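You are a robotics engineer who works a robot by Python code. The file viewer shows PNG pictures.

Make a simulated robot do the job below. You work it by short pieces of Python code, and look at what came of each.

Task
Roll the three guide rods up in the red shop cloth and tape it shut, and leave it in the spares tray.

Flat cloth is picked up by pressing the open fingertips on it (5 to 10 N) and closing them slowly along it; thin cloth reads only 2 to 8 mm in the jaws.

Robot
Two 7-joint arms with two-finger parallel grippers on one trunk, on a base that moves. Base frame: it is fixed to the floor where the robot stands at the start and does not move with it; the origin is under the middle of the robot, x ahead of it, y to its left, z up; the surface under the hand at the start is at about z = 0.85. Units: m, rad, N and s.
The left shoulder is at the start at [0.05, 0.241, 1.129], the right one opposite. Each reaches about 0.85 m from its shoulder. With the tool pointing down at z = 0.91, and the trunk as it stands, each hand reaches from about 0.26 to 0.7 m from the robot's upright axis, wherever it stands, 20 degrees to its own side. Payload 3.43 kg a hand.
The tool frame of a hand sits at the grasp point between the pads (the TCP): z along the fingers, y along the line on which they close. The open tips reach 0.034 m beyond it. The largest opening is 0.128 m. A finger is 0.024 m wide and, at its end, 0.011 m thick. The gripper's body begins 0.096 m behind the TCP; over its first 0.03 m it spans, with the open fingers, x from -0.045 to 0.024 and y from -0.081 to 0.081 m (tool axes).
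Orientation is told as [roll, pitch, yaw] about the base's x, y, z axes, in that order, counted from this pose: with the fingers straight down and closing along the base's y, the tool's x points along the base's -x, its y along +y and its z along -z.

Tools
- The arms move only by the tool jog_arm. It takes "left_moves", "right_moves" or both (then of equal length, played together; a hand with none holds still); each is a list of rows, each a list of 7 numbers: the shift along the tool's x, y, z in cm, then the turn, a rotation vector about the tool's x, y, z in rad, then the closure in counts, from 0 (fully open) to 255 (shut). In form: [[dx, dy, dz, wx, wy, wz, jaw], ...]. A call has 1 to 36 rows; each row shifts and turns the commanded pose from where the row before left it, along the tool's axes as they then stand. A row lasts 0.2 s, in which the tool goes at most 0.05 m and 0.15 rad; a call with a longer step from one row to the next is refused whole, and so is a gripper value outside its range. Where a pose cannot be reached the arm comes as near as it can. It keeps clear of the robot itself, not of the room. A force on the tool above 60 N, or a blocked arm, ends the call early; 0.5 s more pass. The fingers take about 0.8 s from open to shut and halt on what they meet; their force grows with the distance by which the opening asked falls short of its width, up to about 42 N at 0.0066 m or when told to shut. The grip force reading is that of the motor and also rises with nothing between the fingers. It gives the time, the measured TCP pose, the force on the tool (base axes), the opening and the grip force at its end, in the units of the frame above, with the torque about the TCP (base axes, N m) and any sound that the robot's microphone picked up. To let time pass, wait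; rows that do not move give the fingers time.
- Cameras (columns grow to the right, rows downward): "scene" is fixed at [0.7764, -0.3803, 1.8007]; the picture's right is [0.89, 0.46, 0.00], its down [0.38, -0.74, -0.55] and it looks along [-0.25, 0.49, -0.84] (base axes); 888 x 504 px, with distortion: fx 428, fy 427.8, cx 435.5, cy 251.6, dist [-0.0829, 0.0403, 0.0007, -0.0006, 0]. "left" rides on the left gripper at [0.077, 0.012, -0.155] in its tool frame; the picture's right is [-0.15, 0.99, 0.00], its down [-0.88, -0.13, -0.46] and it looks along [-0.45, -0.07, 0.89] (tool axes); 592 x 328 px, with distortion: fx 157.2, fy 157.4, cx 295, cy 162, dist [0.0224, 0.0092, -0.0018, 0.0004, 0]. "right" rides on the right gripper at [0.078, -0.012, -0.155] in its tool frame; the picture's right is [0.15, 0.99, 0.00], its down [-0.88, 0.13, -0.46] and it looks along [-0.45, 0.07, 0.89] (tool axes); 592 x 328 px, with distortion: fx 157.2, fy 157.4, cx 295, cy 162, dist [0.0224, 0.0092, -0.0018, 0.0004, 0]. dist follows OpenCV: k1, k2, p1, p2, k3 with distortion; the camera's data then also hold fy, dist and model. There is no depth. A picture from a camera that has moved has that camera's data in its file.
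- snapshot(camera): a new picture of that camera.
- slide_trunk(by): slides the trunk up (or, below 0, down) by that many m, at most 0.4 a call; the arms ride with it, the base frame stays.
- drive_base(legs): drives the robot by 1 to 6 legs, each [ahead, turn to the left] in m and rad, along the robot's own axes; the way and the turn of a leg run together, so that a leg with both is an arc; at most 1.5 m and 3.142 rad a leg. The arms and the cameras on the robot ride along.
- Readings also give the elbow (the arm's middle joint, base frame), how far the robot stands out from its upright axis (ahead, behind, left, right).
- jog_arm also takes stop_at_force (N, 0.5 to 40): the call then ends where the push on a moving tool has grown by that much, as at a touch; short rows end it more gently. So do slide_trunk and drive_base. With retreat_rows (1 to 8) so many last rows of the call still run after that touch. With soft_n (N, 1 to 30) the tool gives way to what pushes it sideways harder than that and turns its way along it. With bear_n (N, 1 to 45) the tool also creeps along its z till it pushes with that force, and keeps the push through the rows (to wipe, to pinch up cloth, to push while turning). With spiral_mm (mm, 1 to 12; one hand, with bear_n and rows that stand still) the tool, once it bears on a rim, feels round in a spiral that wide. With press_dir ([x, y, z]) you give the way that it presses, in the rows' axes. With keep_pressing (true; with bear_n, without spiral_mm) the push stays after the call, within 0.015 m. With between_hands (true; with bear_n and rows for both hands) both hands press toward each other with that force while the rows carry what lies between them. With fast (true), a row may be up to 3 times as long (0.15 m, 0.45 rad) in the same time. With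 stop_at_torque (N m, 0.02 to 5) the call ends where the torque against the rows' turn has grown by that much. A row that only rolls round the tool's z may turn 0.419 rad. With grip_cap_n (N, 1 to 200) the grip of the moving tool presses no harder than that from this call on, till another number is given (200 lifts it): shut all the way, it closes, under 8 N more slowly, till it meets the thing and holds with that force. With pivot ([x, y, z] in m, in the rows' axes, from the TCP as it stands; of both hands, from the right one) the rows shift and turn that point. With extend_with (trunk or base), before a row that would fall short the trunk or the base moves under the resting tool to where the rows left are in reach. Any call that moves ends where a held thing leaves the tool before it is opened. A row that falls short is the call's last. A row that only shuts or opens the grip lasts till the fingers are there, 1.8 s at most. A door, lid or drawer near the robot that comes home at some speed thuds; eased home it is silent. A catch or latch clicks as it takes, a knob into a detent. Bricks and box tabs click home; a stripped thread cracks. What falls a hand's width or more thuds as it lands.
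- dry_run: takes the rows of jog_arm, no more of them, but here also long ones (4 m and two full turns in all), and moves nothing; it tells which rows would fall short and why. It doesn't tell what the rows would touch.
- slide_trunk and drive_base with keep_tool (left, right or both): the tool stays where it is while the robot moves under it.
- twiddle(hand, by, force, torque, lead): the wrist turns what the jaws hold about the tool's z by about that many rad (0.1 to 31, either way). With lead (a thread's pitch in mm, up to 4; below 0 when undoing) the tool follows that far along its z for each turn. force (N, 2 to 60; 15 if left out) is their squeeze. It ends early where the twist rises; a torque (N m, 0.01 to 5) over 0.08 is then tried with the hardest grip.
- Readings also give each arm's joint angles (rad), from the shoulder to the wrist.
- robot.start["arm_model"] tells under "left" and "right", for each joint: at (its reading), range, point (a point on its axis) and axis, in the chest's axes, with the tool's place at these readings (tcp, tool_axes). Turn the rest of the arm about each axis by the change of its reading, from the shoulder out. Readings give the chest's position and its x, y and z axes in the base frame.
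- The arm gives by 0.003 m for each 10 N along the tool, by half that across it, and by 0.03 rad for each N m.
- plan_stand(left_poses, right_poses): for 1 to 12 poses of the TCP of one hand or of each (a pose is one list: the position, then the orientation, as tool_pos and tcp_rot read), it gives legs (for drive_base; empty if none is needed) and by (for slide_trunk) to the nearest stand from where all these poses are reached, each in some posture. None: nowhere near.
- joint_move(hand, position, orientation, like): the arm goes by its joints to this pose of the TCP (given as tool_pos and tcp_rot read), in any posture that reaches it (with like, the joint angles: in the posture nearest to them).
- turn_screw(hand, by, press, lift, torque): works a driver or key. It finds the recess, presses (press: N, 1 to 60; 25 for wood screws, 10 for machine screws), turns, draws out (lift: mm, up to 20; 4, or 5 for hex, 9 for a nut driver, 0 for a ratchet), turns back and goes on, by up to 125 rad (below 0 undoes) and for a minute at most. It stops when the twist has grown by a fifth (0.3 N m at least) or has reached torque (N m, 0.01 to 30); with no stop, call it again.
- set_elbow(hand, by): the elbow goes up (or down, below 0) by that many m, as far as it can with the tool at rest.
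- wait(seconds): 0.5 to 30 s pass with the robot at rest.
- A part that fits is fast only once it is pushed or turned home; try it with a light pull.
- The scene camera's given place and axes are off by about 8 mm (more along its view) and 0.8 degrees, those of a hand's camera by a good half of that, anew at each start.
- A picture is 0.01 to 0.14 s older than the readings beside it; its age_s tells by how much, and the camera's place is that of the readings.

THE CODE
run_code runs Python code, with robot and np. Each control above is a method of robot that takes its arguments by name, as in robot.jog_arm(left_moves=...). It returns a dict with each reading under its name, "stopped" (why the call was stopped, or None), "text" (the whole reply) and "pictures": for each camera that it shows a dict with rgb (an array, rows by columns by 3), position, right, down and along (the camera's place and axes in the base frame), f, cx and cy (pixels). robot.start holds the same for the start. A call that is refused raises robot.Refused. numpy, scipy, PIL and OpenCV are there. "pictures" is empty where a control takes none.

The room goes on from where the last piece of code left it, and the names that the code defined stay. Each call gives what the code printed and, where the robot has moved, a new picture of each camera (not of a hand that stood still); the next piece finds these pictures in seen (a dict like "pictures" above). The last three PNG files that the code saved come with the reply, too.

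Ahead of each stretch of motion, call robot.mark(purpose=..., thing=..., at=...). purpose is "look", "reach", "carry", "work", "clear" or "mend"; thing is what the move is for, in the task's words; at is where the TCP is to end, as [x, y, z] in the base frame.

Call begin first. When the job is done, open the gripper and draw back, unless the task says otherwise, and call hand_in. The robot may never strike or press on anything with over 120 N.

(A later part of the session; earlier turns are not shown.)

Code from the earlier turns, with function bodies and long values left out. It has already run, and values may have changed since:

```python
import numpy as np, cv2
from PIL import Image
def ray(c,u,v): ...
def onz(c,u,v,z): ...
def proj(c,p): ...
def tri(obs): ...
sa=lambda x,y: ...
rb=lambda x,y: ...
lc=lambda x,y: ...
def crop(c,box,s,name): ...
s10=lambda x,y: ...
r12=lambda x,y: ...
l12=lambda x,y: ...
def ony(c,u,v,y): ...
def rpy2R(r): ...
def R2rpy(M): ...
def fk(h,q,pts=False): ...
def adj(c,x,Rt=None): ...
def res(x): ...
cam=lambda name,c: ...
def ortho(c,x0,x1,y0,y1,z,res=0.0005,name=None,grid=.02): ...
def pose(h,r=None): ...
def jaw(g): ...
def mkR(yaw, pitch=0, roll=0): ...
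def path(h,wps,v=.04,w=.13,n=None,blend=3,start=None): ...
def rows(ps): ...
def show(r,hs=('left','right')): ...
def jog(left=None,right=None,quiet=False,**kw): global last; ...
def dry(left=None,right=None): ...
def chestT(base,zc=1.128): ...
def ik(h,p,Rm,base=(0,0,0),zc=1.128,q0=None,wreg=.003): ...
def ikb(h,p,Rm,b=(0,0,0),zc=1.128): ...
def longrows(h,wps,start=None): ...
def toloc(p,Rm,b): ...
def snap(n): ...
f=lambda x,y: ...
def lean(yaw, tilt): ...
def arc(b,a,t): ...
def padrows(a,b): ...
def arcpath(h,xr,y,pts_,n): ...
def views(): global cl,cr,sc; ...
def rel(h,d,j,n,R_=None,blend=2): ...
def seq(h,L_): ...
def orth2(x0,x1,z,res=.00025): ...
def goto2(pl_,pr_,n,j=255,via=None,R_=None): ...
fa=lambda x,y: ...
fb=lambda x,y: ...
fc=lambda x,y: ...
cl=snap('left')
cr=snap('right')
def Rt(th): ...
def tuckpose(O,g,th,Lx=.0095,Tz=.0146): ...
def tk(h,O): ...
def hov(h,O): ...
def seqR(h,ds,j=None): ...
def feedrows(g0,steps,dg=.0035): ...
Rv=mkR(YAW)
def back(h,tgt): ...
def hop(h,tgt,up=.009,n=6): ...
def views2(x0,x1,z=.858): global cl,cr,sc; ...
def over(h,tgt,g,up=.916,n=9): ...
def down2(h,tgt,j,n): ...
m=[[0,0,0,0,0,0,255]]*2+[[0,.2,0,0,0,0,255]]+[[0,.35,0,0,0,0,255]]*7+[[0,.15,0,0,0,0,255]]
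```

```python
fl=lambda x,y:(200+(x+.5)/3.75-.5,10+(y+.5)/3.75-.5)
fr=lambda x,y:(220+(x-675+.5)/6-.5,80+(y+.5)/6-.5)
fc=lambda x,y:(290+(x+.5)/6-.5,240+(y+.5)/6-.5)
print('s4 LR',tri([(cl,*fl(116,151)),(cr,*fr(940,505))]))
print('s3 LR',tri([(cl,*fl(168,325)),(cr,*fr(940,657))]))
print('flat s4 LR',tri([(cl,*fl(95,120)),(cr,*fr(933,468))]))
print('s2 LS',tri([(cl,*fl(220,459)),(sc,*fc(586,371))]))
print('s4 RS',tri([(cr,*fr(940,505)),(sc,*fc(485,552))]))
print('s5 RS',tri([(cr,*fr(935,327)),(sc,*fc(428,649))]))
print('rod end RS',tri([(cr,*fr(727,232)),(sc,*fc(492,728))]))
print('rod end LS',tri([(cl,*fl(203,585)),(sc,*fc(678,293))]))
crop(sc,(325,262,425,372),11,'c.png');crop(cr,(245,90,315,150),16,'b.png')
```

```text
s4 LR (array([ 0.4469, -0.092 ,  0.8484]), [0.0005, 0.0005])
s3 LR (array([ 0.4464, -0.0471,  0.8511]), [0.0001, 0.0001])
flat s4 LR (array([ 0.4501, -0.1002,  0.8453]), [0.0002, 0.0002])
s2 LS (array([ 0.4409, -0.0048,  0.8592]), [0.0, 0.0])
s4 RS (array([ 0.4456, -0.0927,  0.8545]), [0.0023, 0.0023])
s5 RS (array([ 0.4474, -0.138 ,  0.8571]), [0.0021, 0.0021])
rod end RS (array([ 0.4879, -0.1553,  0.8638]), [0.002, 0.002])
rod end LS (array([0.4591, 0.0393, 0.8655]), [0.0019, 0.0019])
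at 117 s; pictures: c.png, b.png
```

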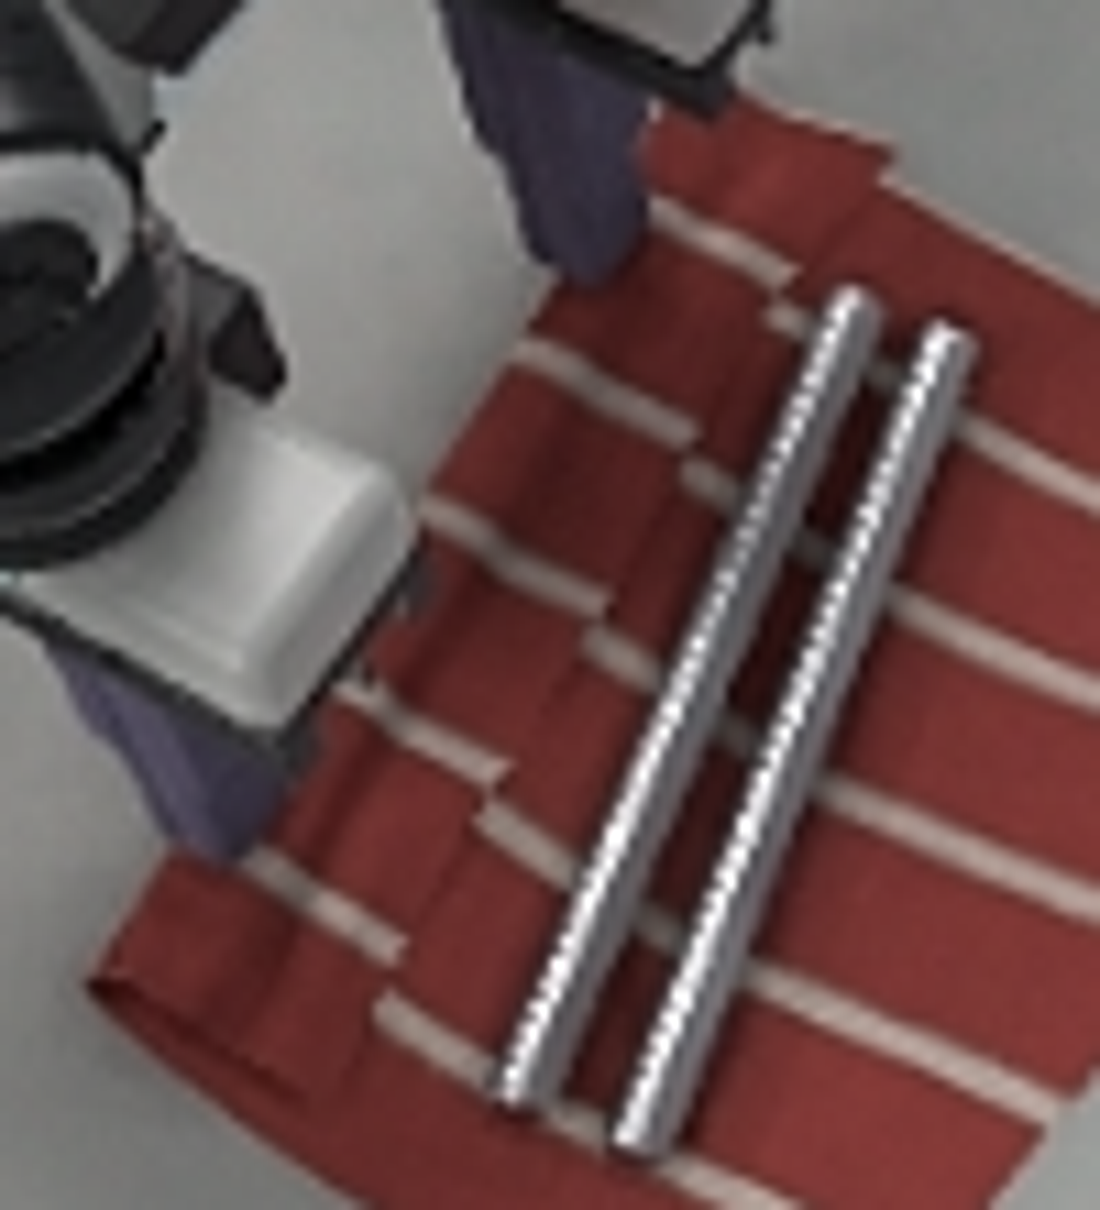

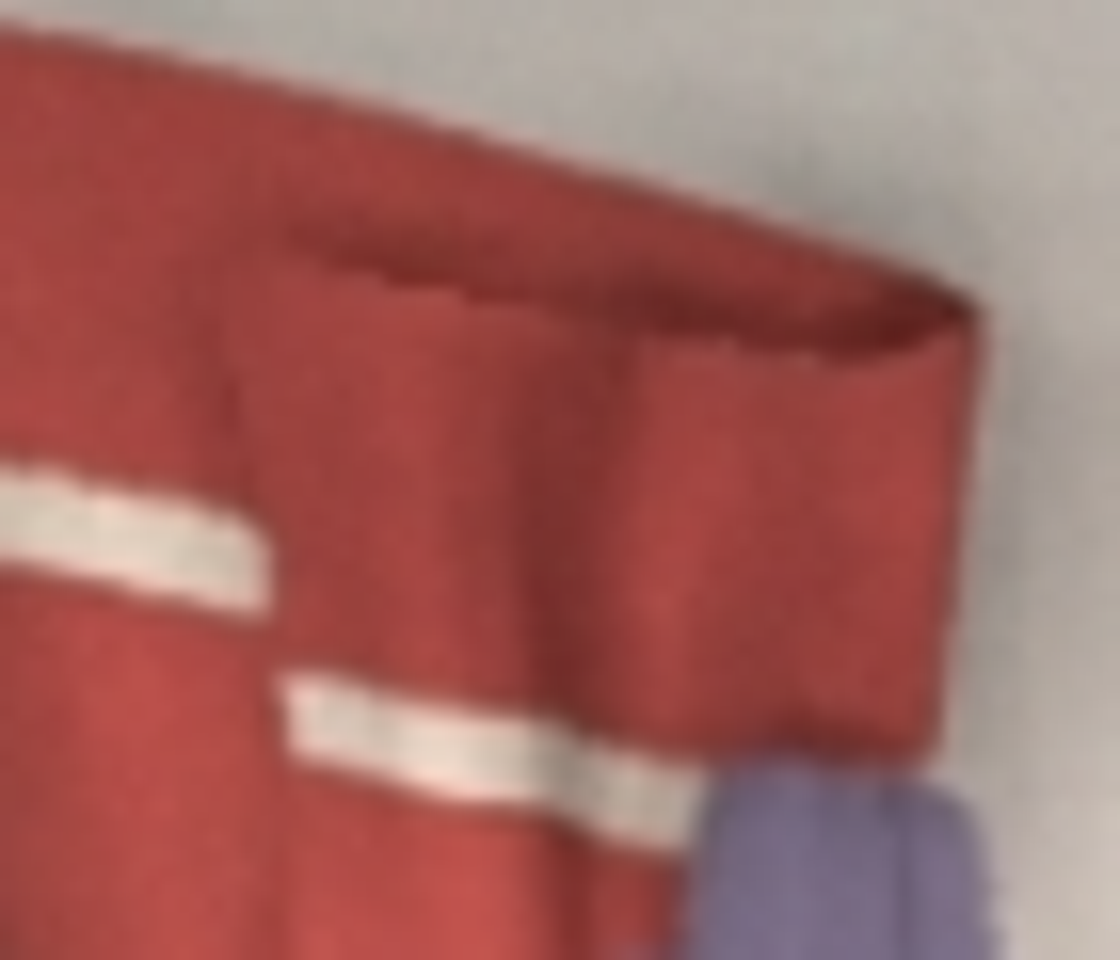

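```python
def stroke(dl,dr,v=.4,bear=3,pre=2):
    n=int(np.ceil(max(abs(dl),abs(dr))*100/v))+1
    wts=np.r_[.5,np.ones(n-2),.5];wts/=wts.sum()
    mk=lambda d:[[0,0,0,0,0,0,255]]*pre+[[0,float(-d*100*w_),0,0,0,0,255] for w_ in wts]
    return jog(left=mk(dl),right=mk(dr),bear_n=bear)
r=jog(left=hop('left',(.410,.025,.902),.006,5),right=hop('right',(.417,-.131,.9025),.006,5),quiet=True)
r=stroke(-.021,-.027)
r=jog(left=hop('left',(.3995,.025,.904),.006,5),right=hop('right',(.4035,-.131,.904),.006,5))
views2(.36,.50)
```

```text
t 120.3 stopped: None
  left [0.3891, 0.026, 0.8989] [ 0.2  0.2 87.1] F [-0.1, -1.0, 3.2] M [0.01, -0.01, 0.01] gap 0.0003 gf 32.6 q [1.543, 0.469, -1.503, 1.862, -1.578, 1.628, -0.079]
  right [0.3895, -0.1305, 0.8994] [ 0.2 -0.3 87.5] F [0.8, 0.1, 1.4] M [-0.01, -0.03, 0.0] gap 0.0003 gf 32.6 q [2.009, 0.389, -2.07, 1.787, -1.215, 1.19, 2.69]
   left joints allow a turn about the tool's z of: [2.793, -2.967] | right joints allow a turn about the tool's z of: [0.524, -5.76]
t 121.6 stopped: None
  left [0.4002, 0.0242, 0.9039] [ 0.2  0.1 87.7] F [0.3, -0.4, -0.6] M [-0.02, 0.01, 0.06] gap 0.0003 gf 32.9 q [1.55, 0.459, -1.497, 1.82, -1.571, 1.637, -0.101]
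  right [0.4044, -0.1328, 0.9036] [ 0.1  0.2 87.5] F [-0.3, 0.3, 0.4] M [-0.03, -0.01, -0.02] gap 0.0003 gf 32.0 q [2.0, 0.37, -2.063, 1.726, -1.203, 1.215, 2.653]
   left joints allow a turn about the tool's z of: [2.793, -2.967] | right joints allow a turn about the tool's z of: [0.698, -5.585]
at 122 s; pictures: scene, right, left, a.png, c.png, d.png
```

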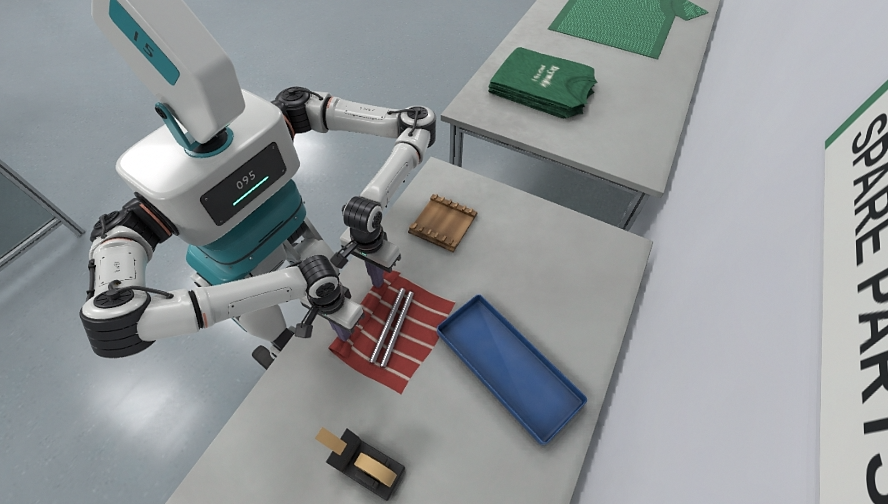

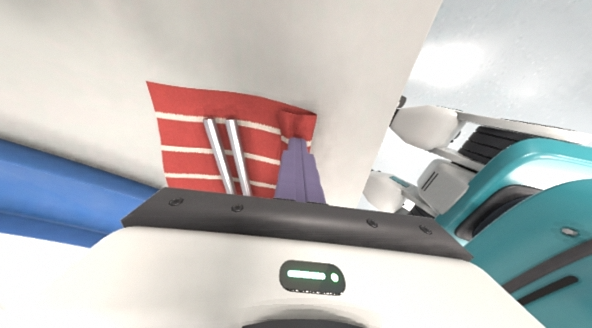

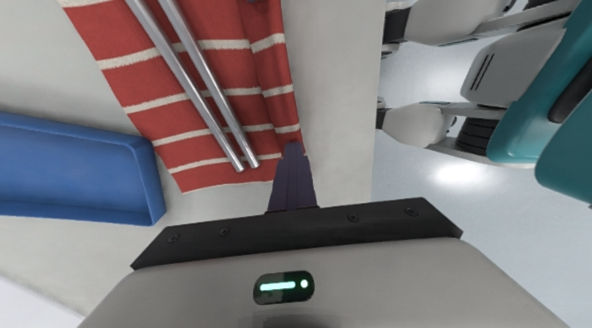

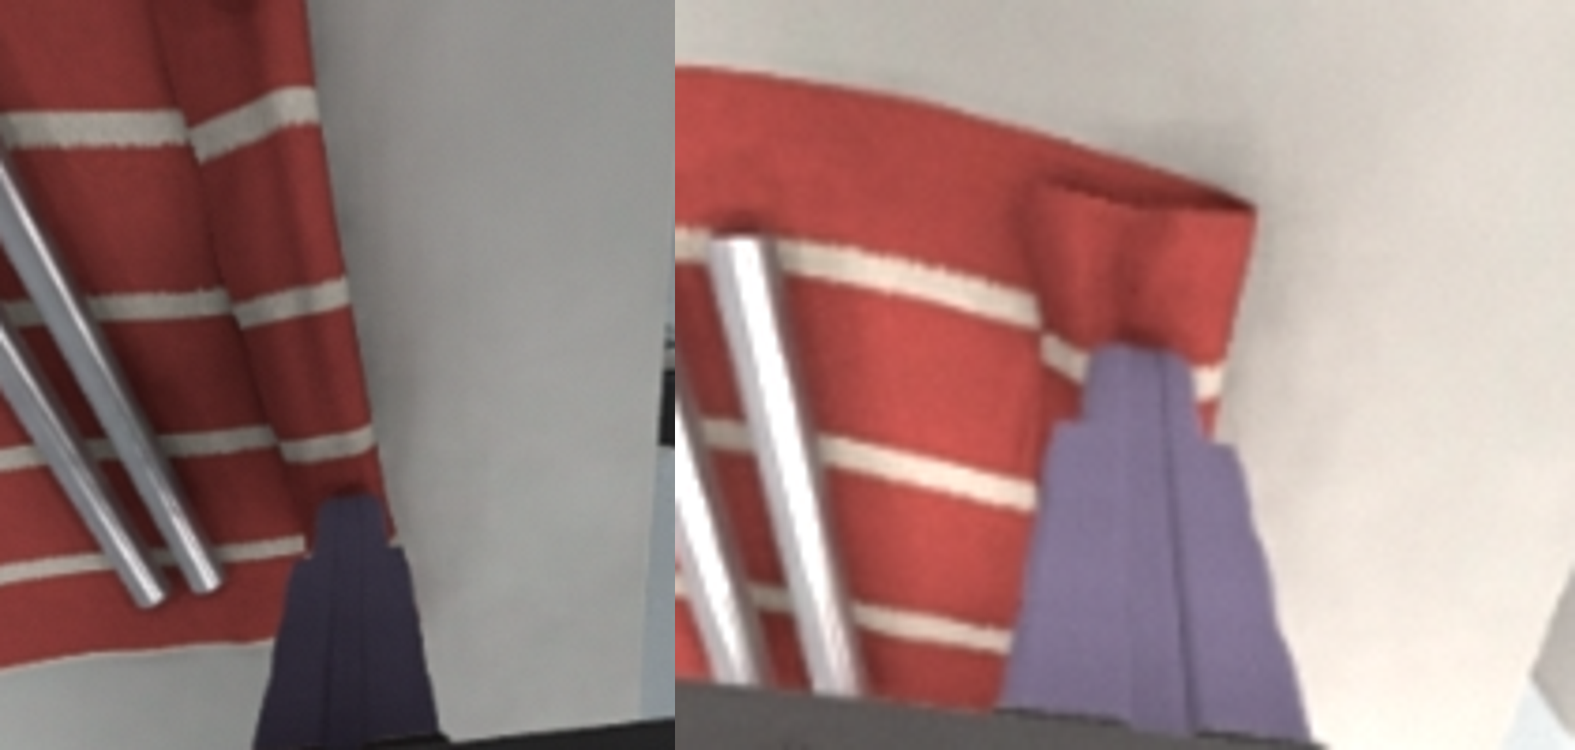

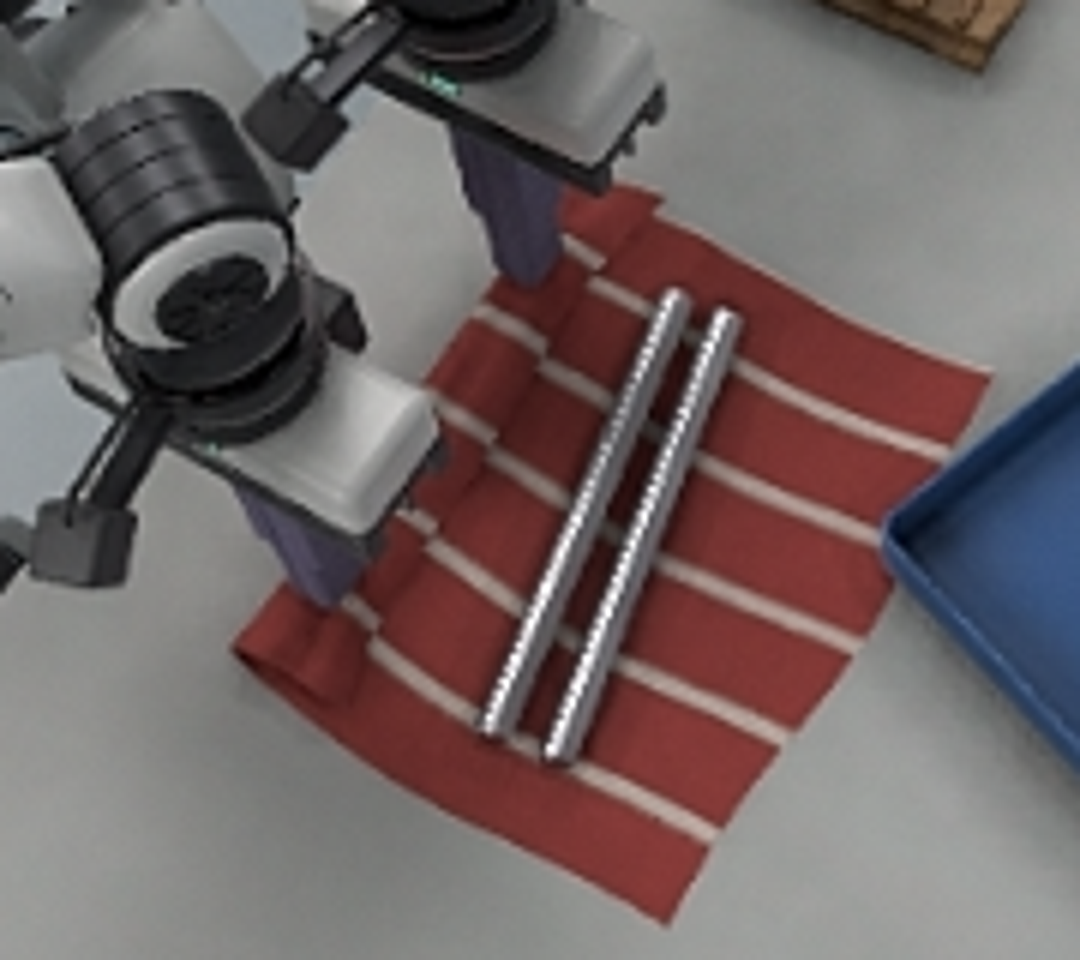

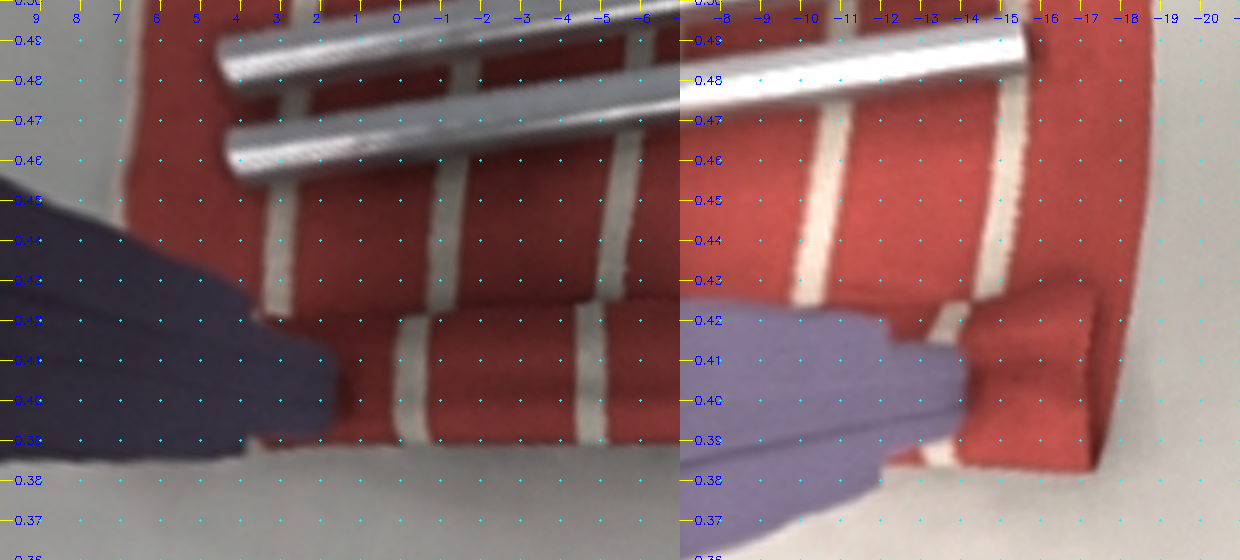

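```python
r=jog(left=seqR('left',[(0,0,-.0025)]),right=seqR('right',[(0,0,-.0025)]),quiet=True)
r=stroke(-.021,-.027)
views2(.35,.49)
```

```text
t 124.5 stopped: None
  left [0.3803, 0.0248, 0.899] [ 0.2 -0.2 87.7] F [0.6, -0.2, 2.3] M [0.0, -0.01, -0.02] gap 0.0003 gf 32.8 q [1.541, 0.464, -1.503, 1.892, -1.574, 1.635, -0.035]
  right [0.376, -0.1303, 0.8992] [-0.1  0.3 87.5] F [0.0, -0.1, 2.3] M [0.03, -0.02, -0.02] gap 0.0003 gf 32.8 q [2.023, 0.401, -2.072, 1.848, -1.23, 1.182, 2.738]
   left joints allow a turn about the tool's z of: [2.967, -2.967] | right joints allow a turn about the tool's z of: [0.524, -5.76]
at 125 s; pictures: scene, right, left, a.png, c.png, d.png
```

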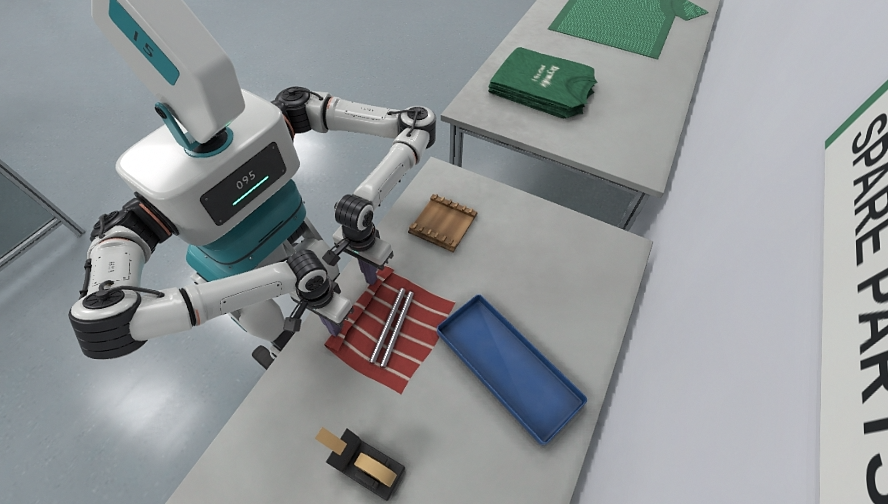

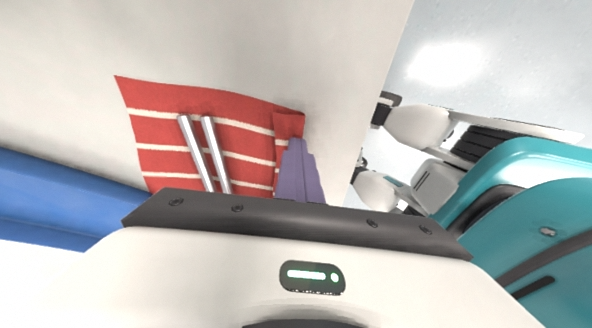

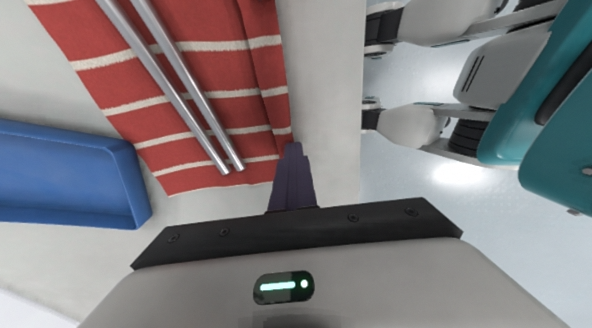

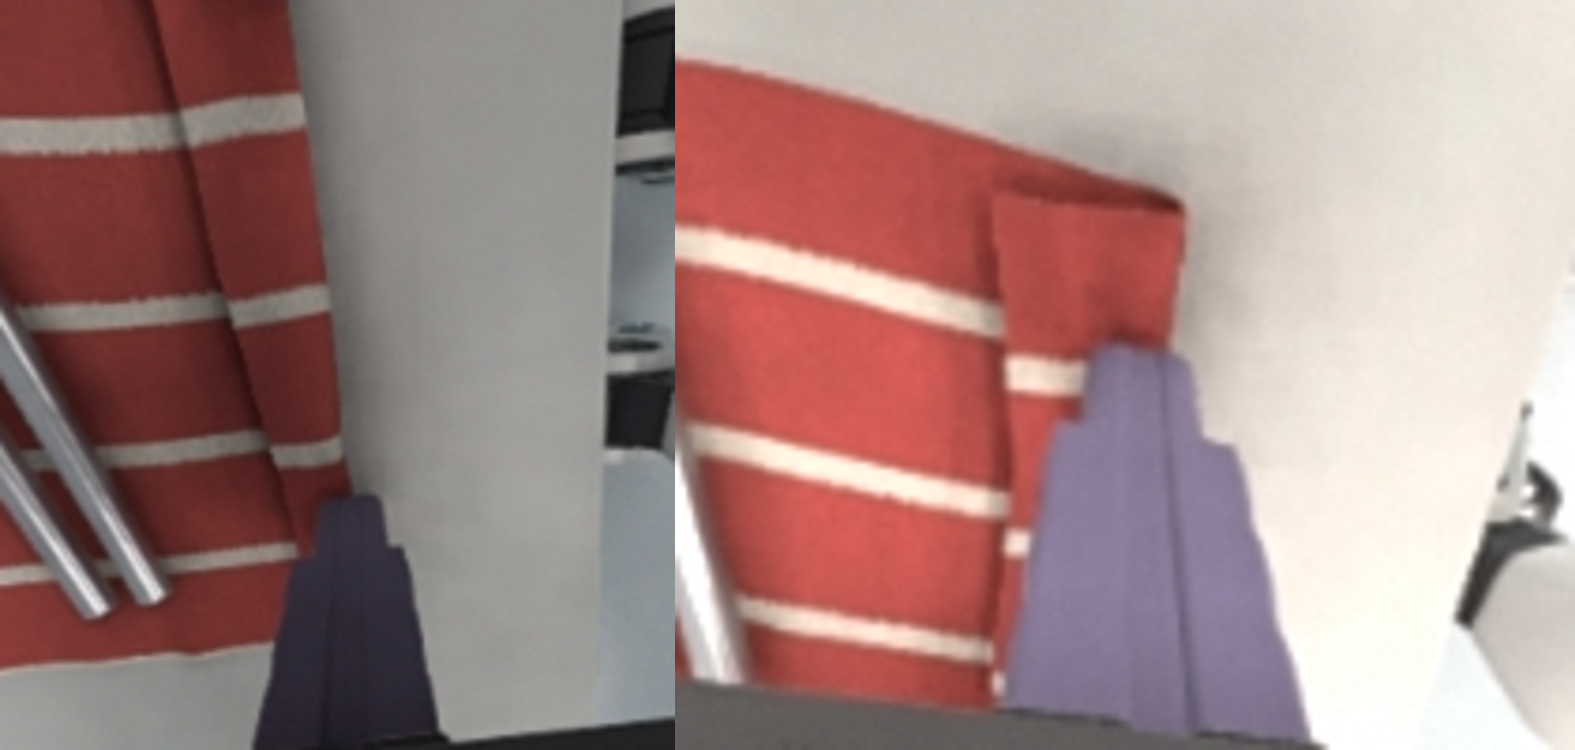

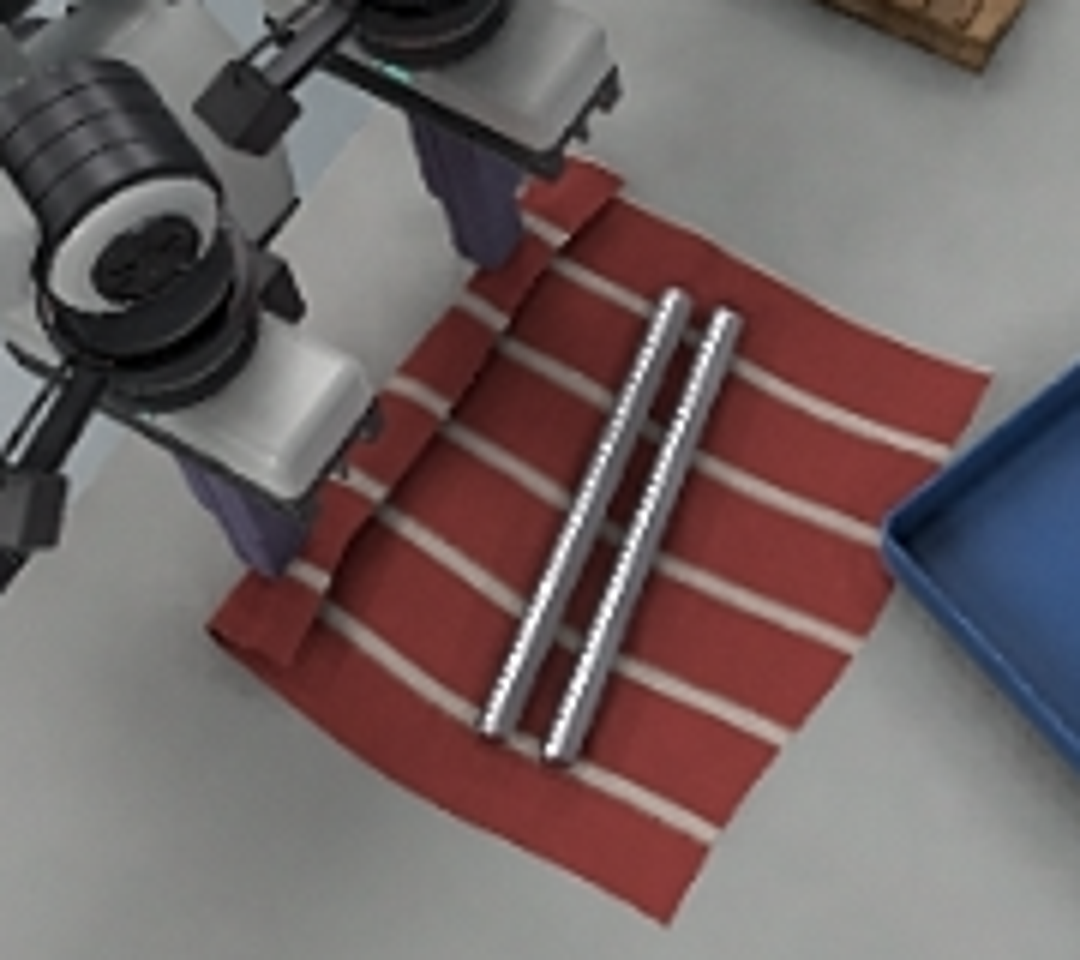

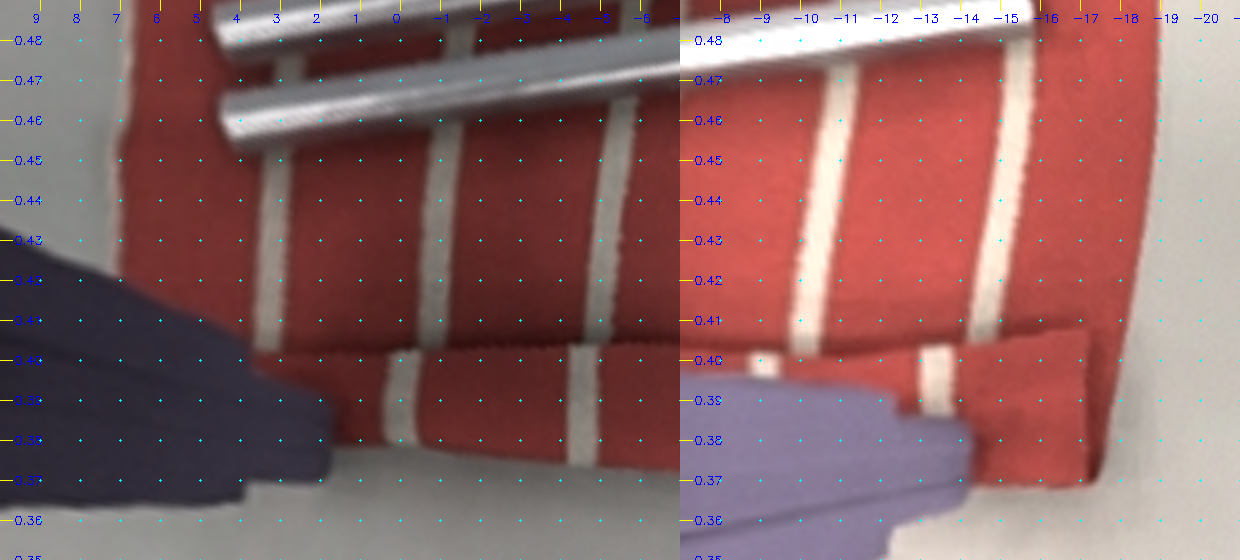

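```python
def hop2(h,tgt,zup,n,j=None):
    p0=pose(h)[0];tgt=np.array(tgt)
    return rows(path(h,[(np.r_[p0[:2],zup],None,None,.006),(np.r_[tgt[:2],zup],Rv,j,.03),(tgt,Rv,j,.007)],n=n,blend=2))
r=jog(left=hop2('left',(.512,.024,.8878),.911,13),right=hop2('right',(.537,-.131,.8878),.911,13))
views2(.35,.54)
crop(cl,(270,10,420,200),5,'a.png');crop(cr,(290,90,420,200),8,'b.png')
```

```text
t 128.7 stopped: None
  left [0.5113, 0.0247, 0.8877] [-0.1 -0.1 87.7] F [0.4, -0.4, 0.0] M [0.02, 0.0, -0.03] gap 0.0003 gf 32.5 q [1.531, 0.353, -1.513, 1.353, -1.621, 1.606, -0.463]
  right [0.5379, -0.1314, 0.8869] [-0.1 -0.1 87.5] F [0.4, -0.2, 0.1] M [0.01, 0.01, -0.01] gap 0.0003 gf 32.5 q [1.782, 0.108, -2.014, 0.984, -1.155, 1.351, 2.248]
   left joints allow a turn about the tool's z of: [2.443, -3.491] | right joints allow a turn about the tool's z of: [0.873, -5.236]
at 129 s; pictures: scene, right, left, d.png, a.png, b.png
```

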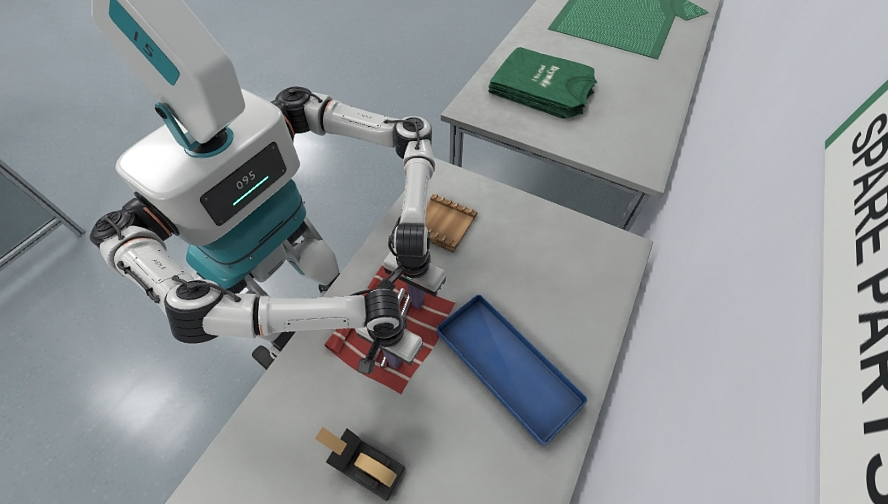

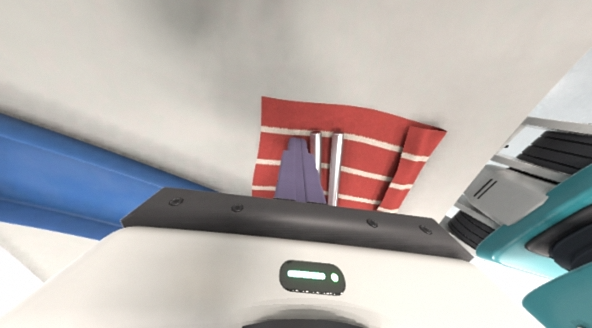

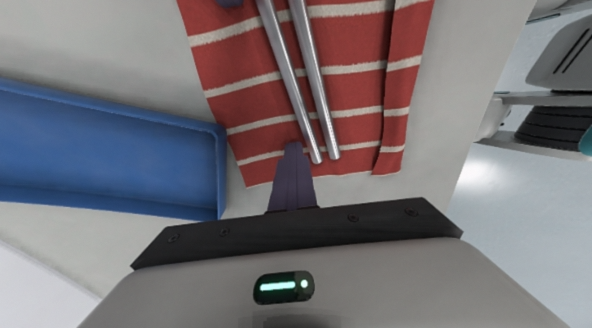

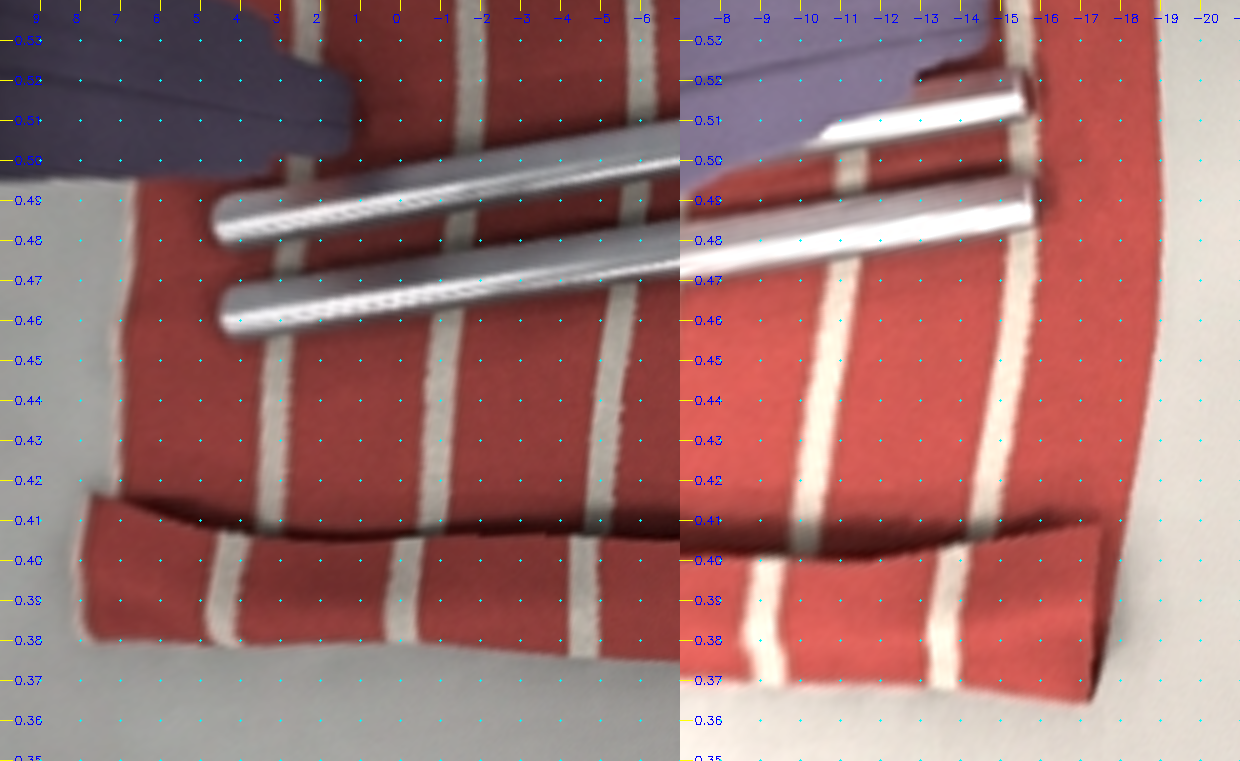

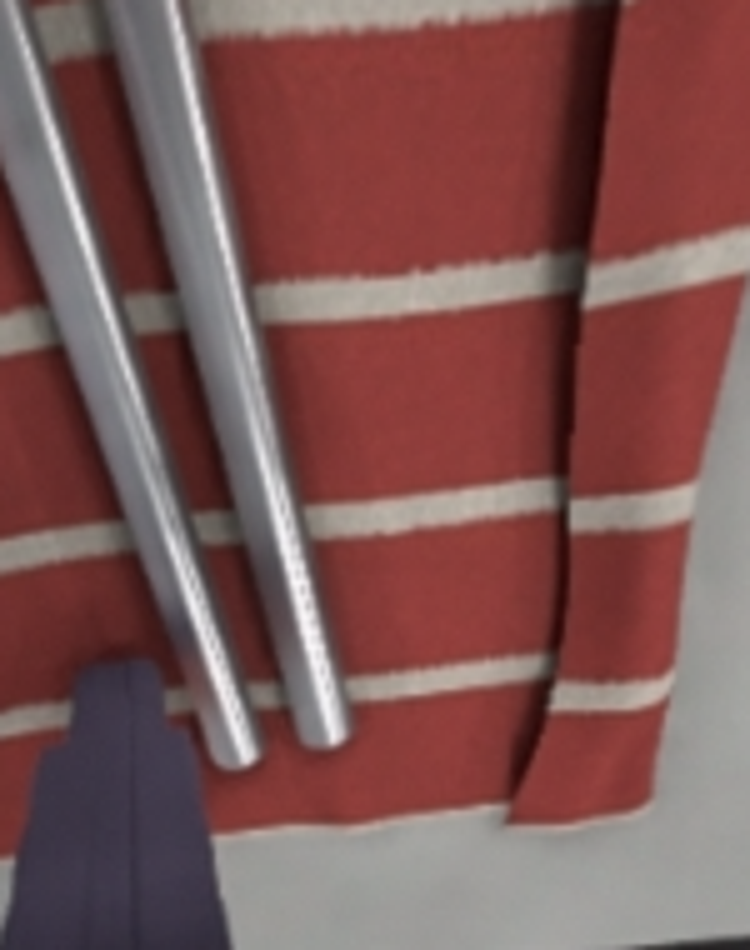

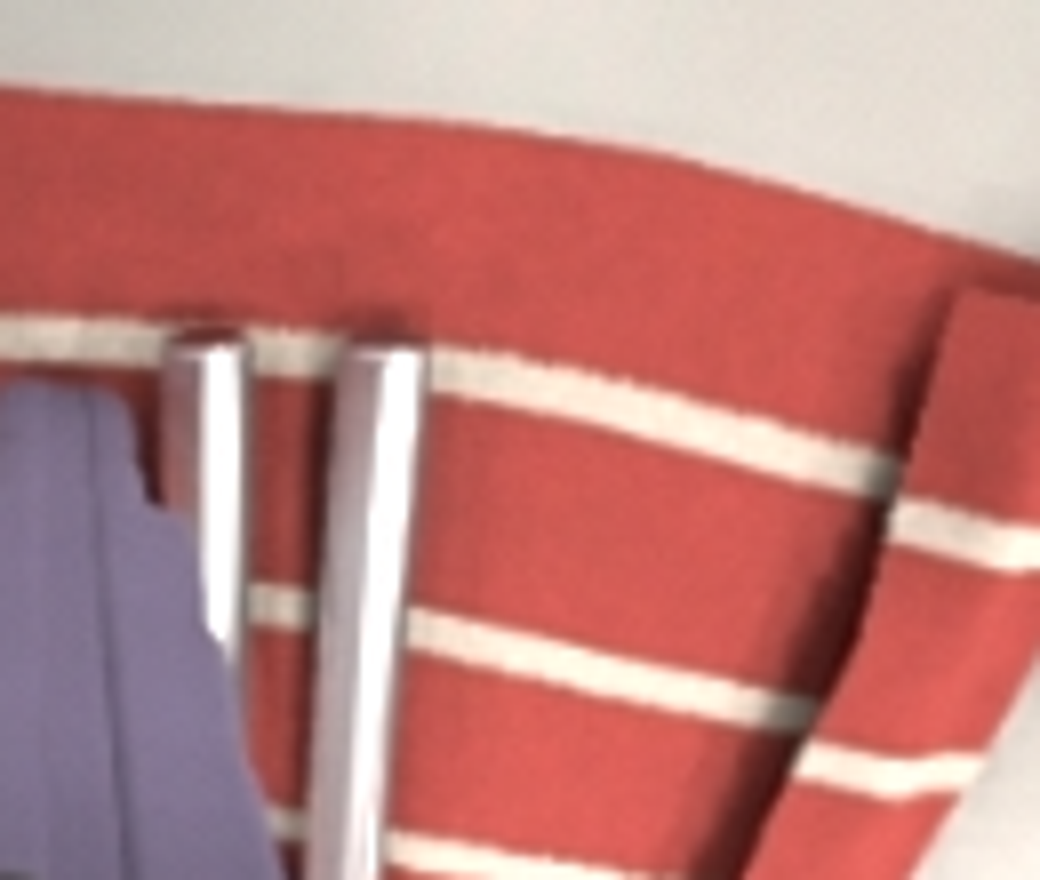

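```python
sc=snap('scene')
a=ortho(cl,.36,.44,-.16,.0,.851,.0002,None,.01);b=ortho(cr,.36,.44,-.16,.0,.851,.0002,None,.01);c_=ortho(sc,.36,.44,-.16,.0,.851,.0002,None,.01)
Image.fromarray(np.concatenate([a,b,c_],0)).resize((1200,1800),Image.BICUBIC).save('a.png')
print(cl['position'],cr['position'])
```

```text
[ 0.4951 -0.0523  1.0406] [ 0.547  -0.2082  1.0439]
at 129 s; pictures: a.png
```

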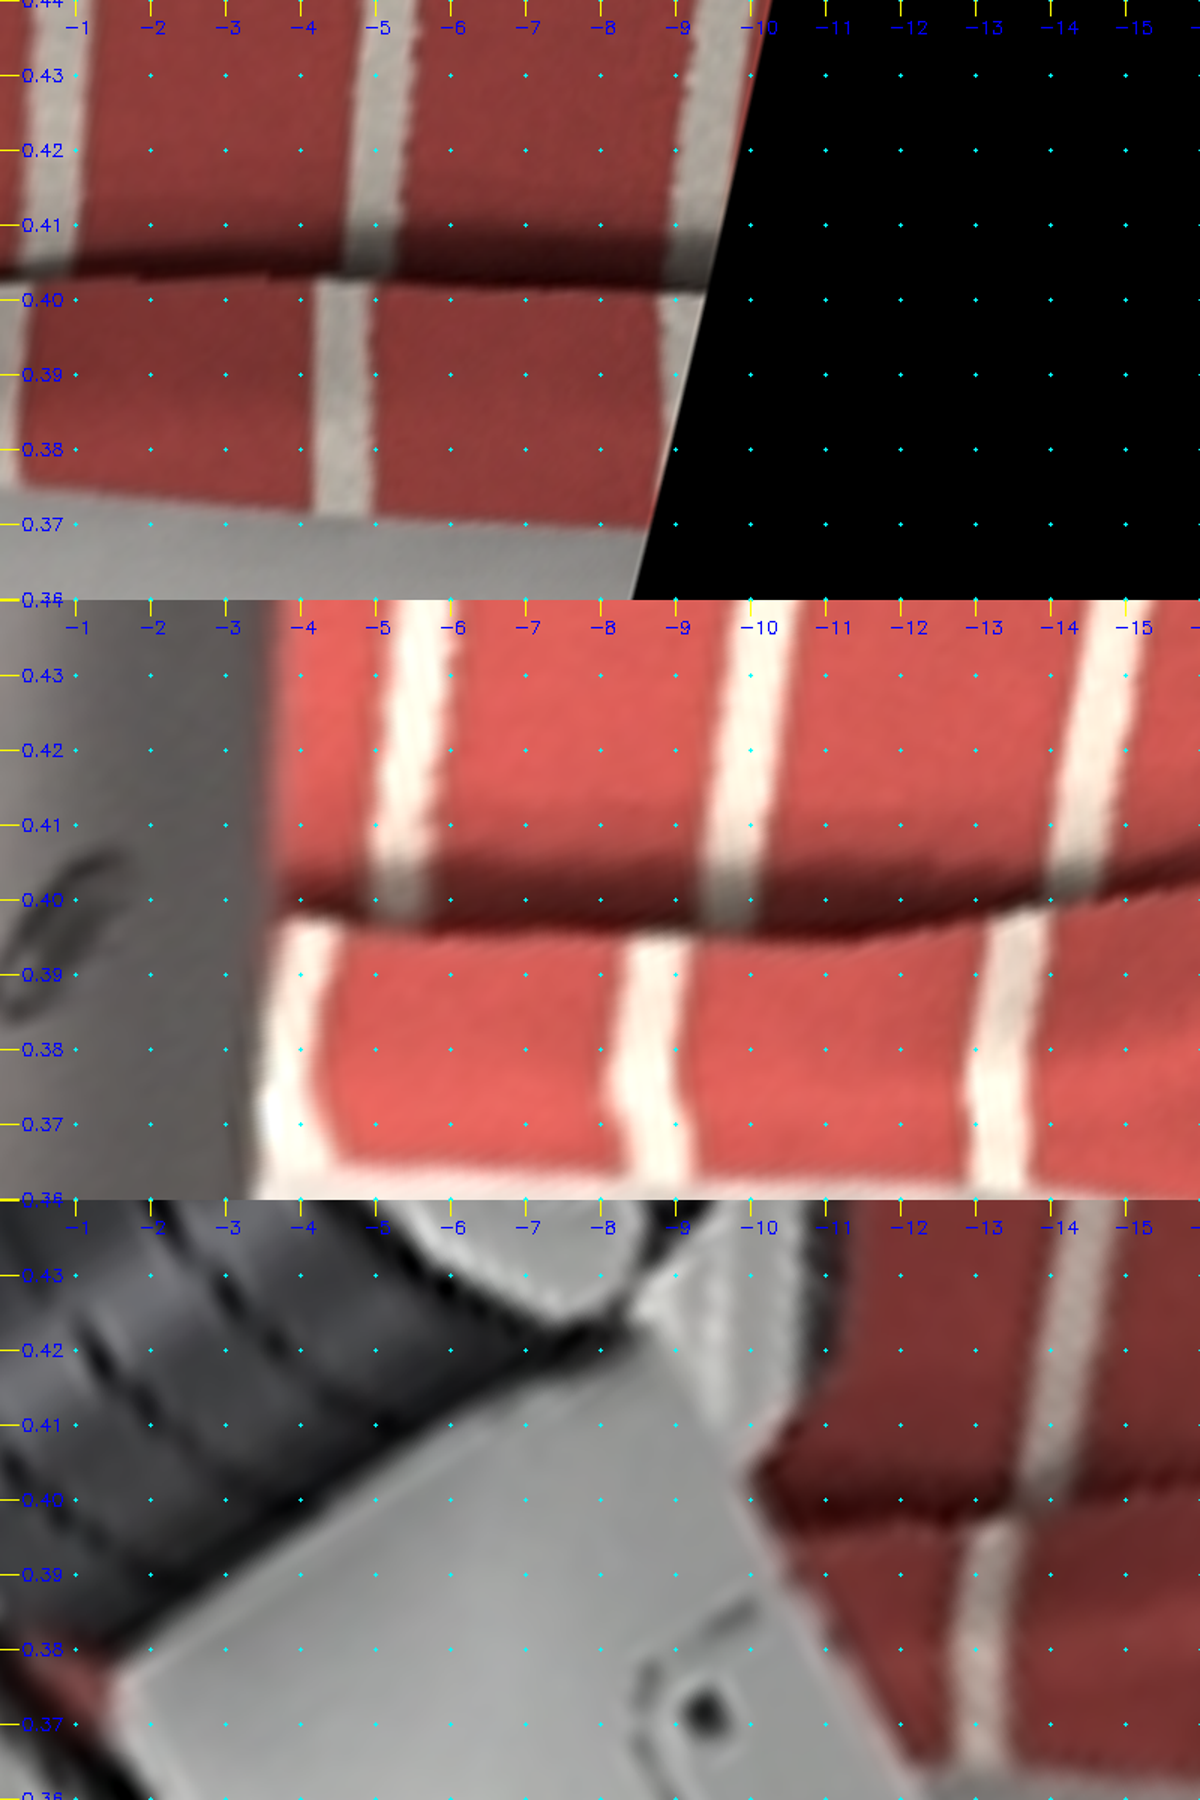

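```python
def pushes(total,n,lead=0):
    w_=np.r_[np.zeros(lead),.5,np.ones(n-lead-4),.7,.4,.2];return w_/w_.sum()*total
dr=pushes(.091,22);dl=np.zeros(22);cum=np.cumsum(dr)
cl_=np.clip(cum-.031,0,None);dl=np.diff(np.r_[0,cl_])
print(dl.sum(),dr.sum())
r=jog(left=[[0,float(d*100),0,0,0,0,255] for d in dl],right=[[0,float(d*100),0,0,0,0,255] for d in dr])
views2(.35,.50)
```

```text
0.06000000000000001 0.091
t 133.3 stopped: None
  left [0.4521, 0.028, 0.8864] [-0.1 -0.1 87.7] F [0.9, -0.5, -0.6] M [-0.01, 0.0, 0.01] gap 0.0003 gf 32.5 q [1.522, 0.433, -1.51, 1.632, -1.618, 1.614, -0.265]
  right [0.4463, -0.1264, 0.8868] [-0.2 -0.1 87.5] F [0.0, 0.1, 0.0] M [0.01, -0.01, 0.03] gap 0.0003 gf 32.5 q [1.918, 0.295, -2.058, 1.532, -1.204, 1.223, 2.553]
   left joints allow a turn about the tool's z of: [2.618, -3.316] | right joints allow a turn about the tool's z of: [0.698, -5.585]
at 133 s; pictures: scene, right, left, a.png, c.png, d.png
```

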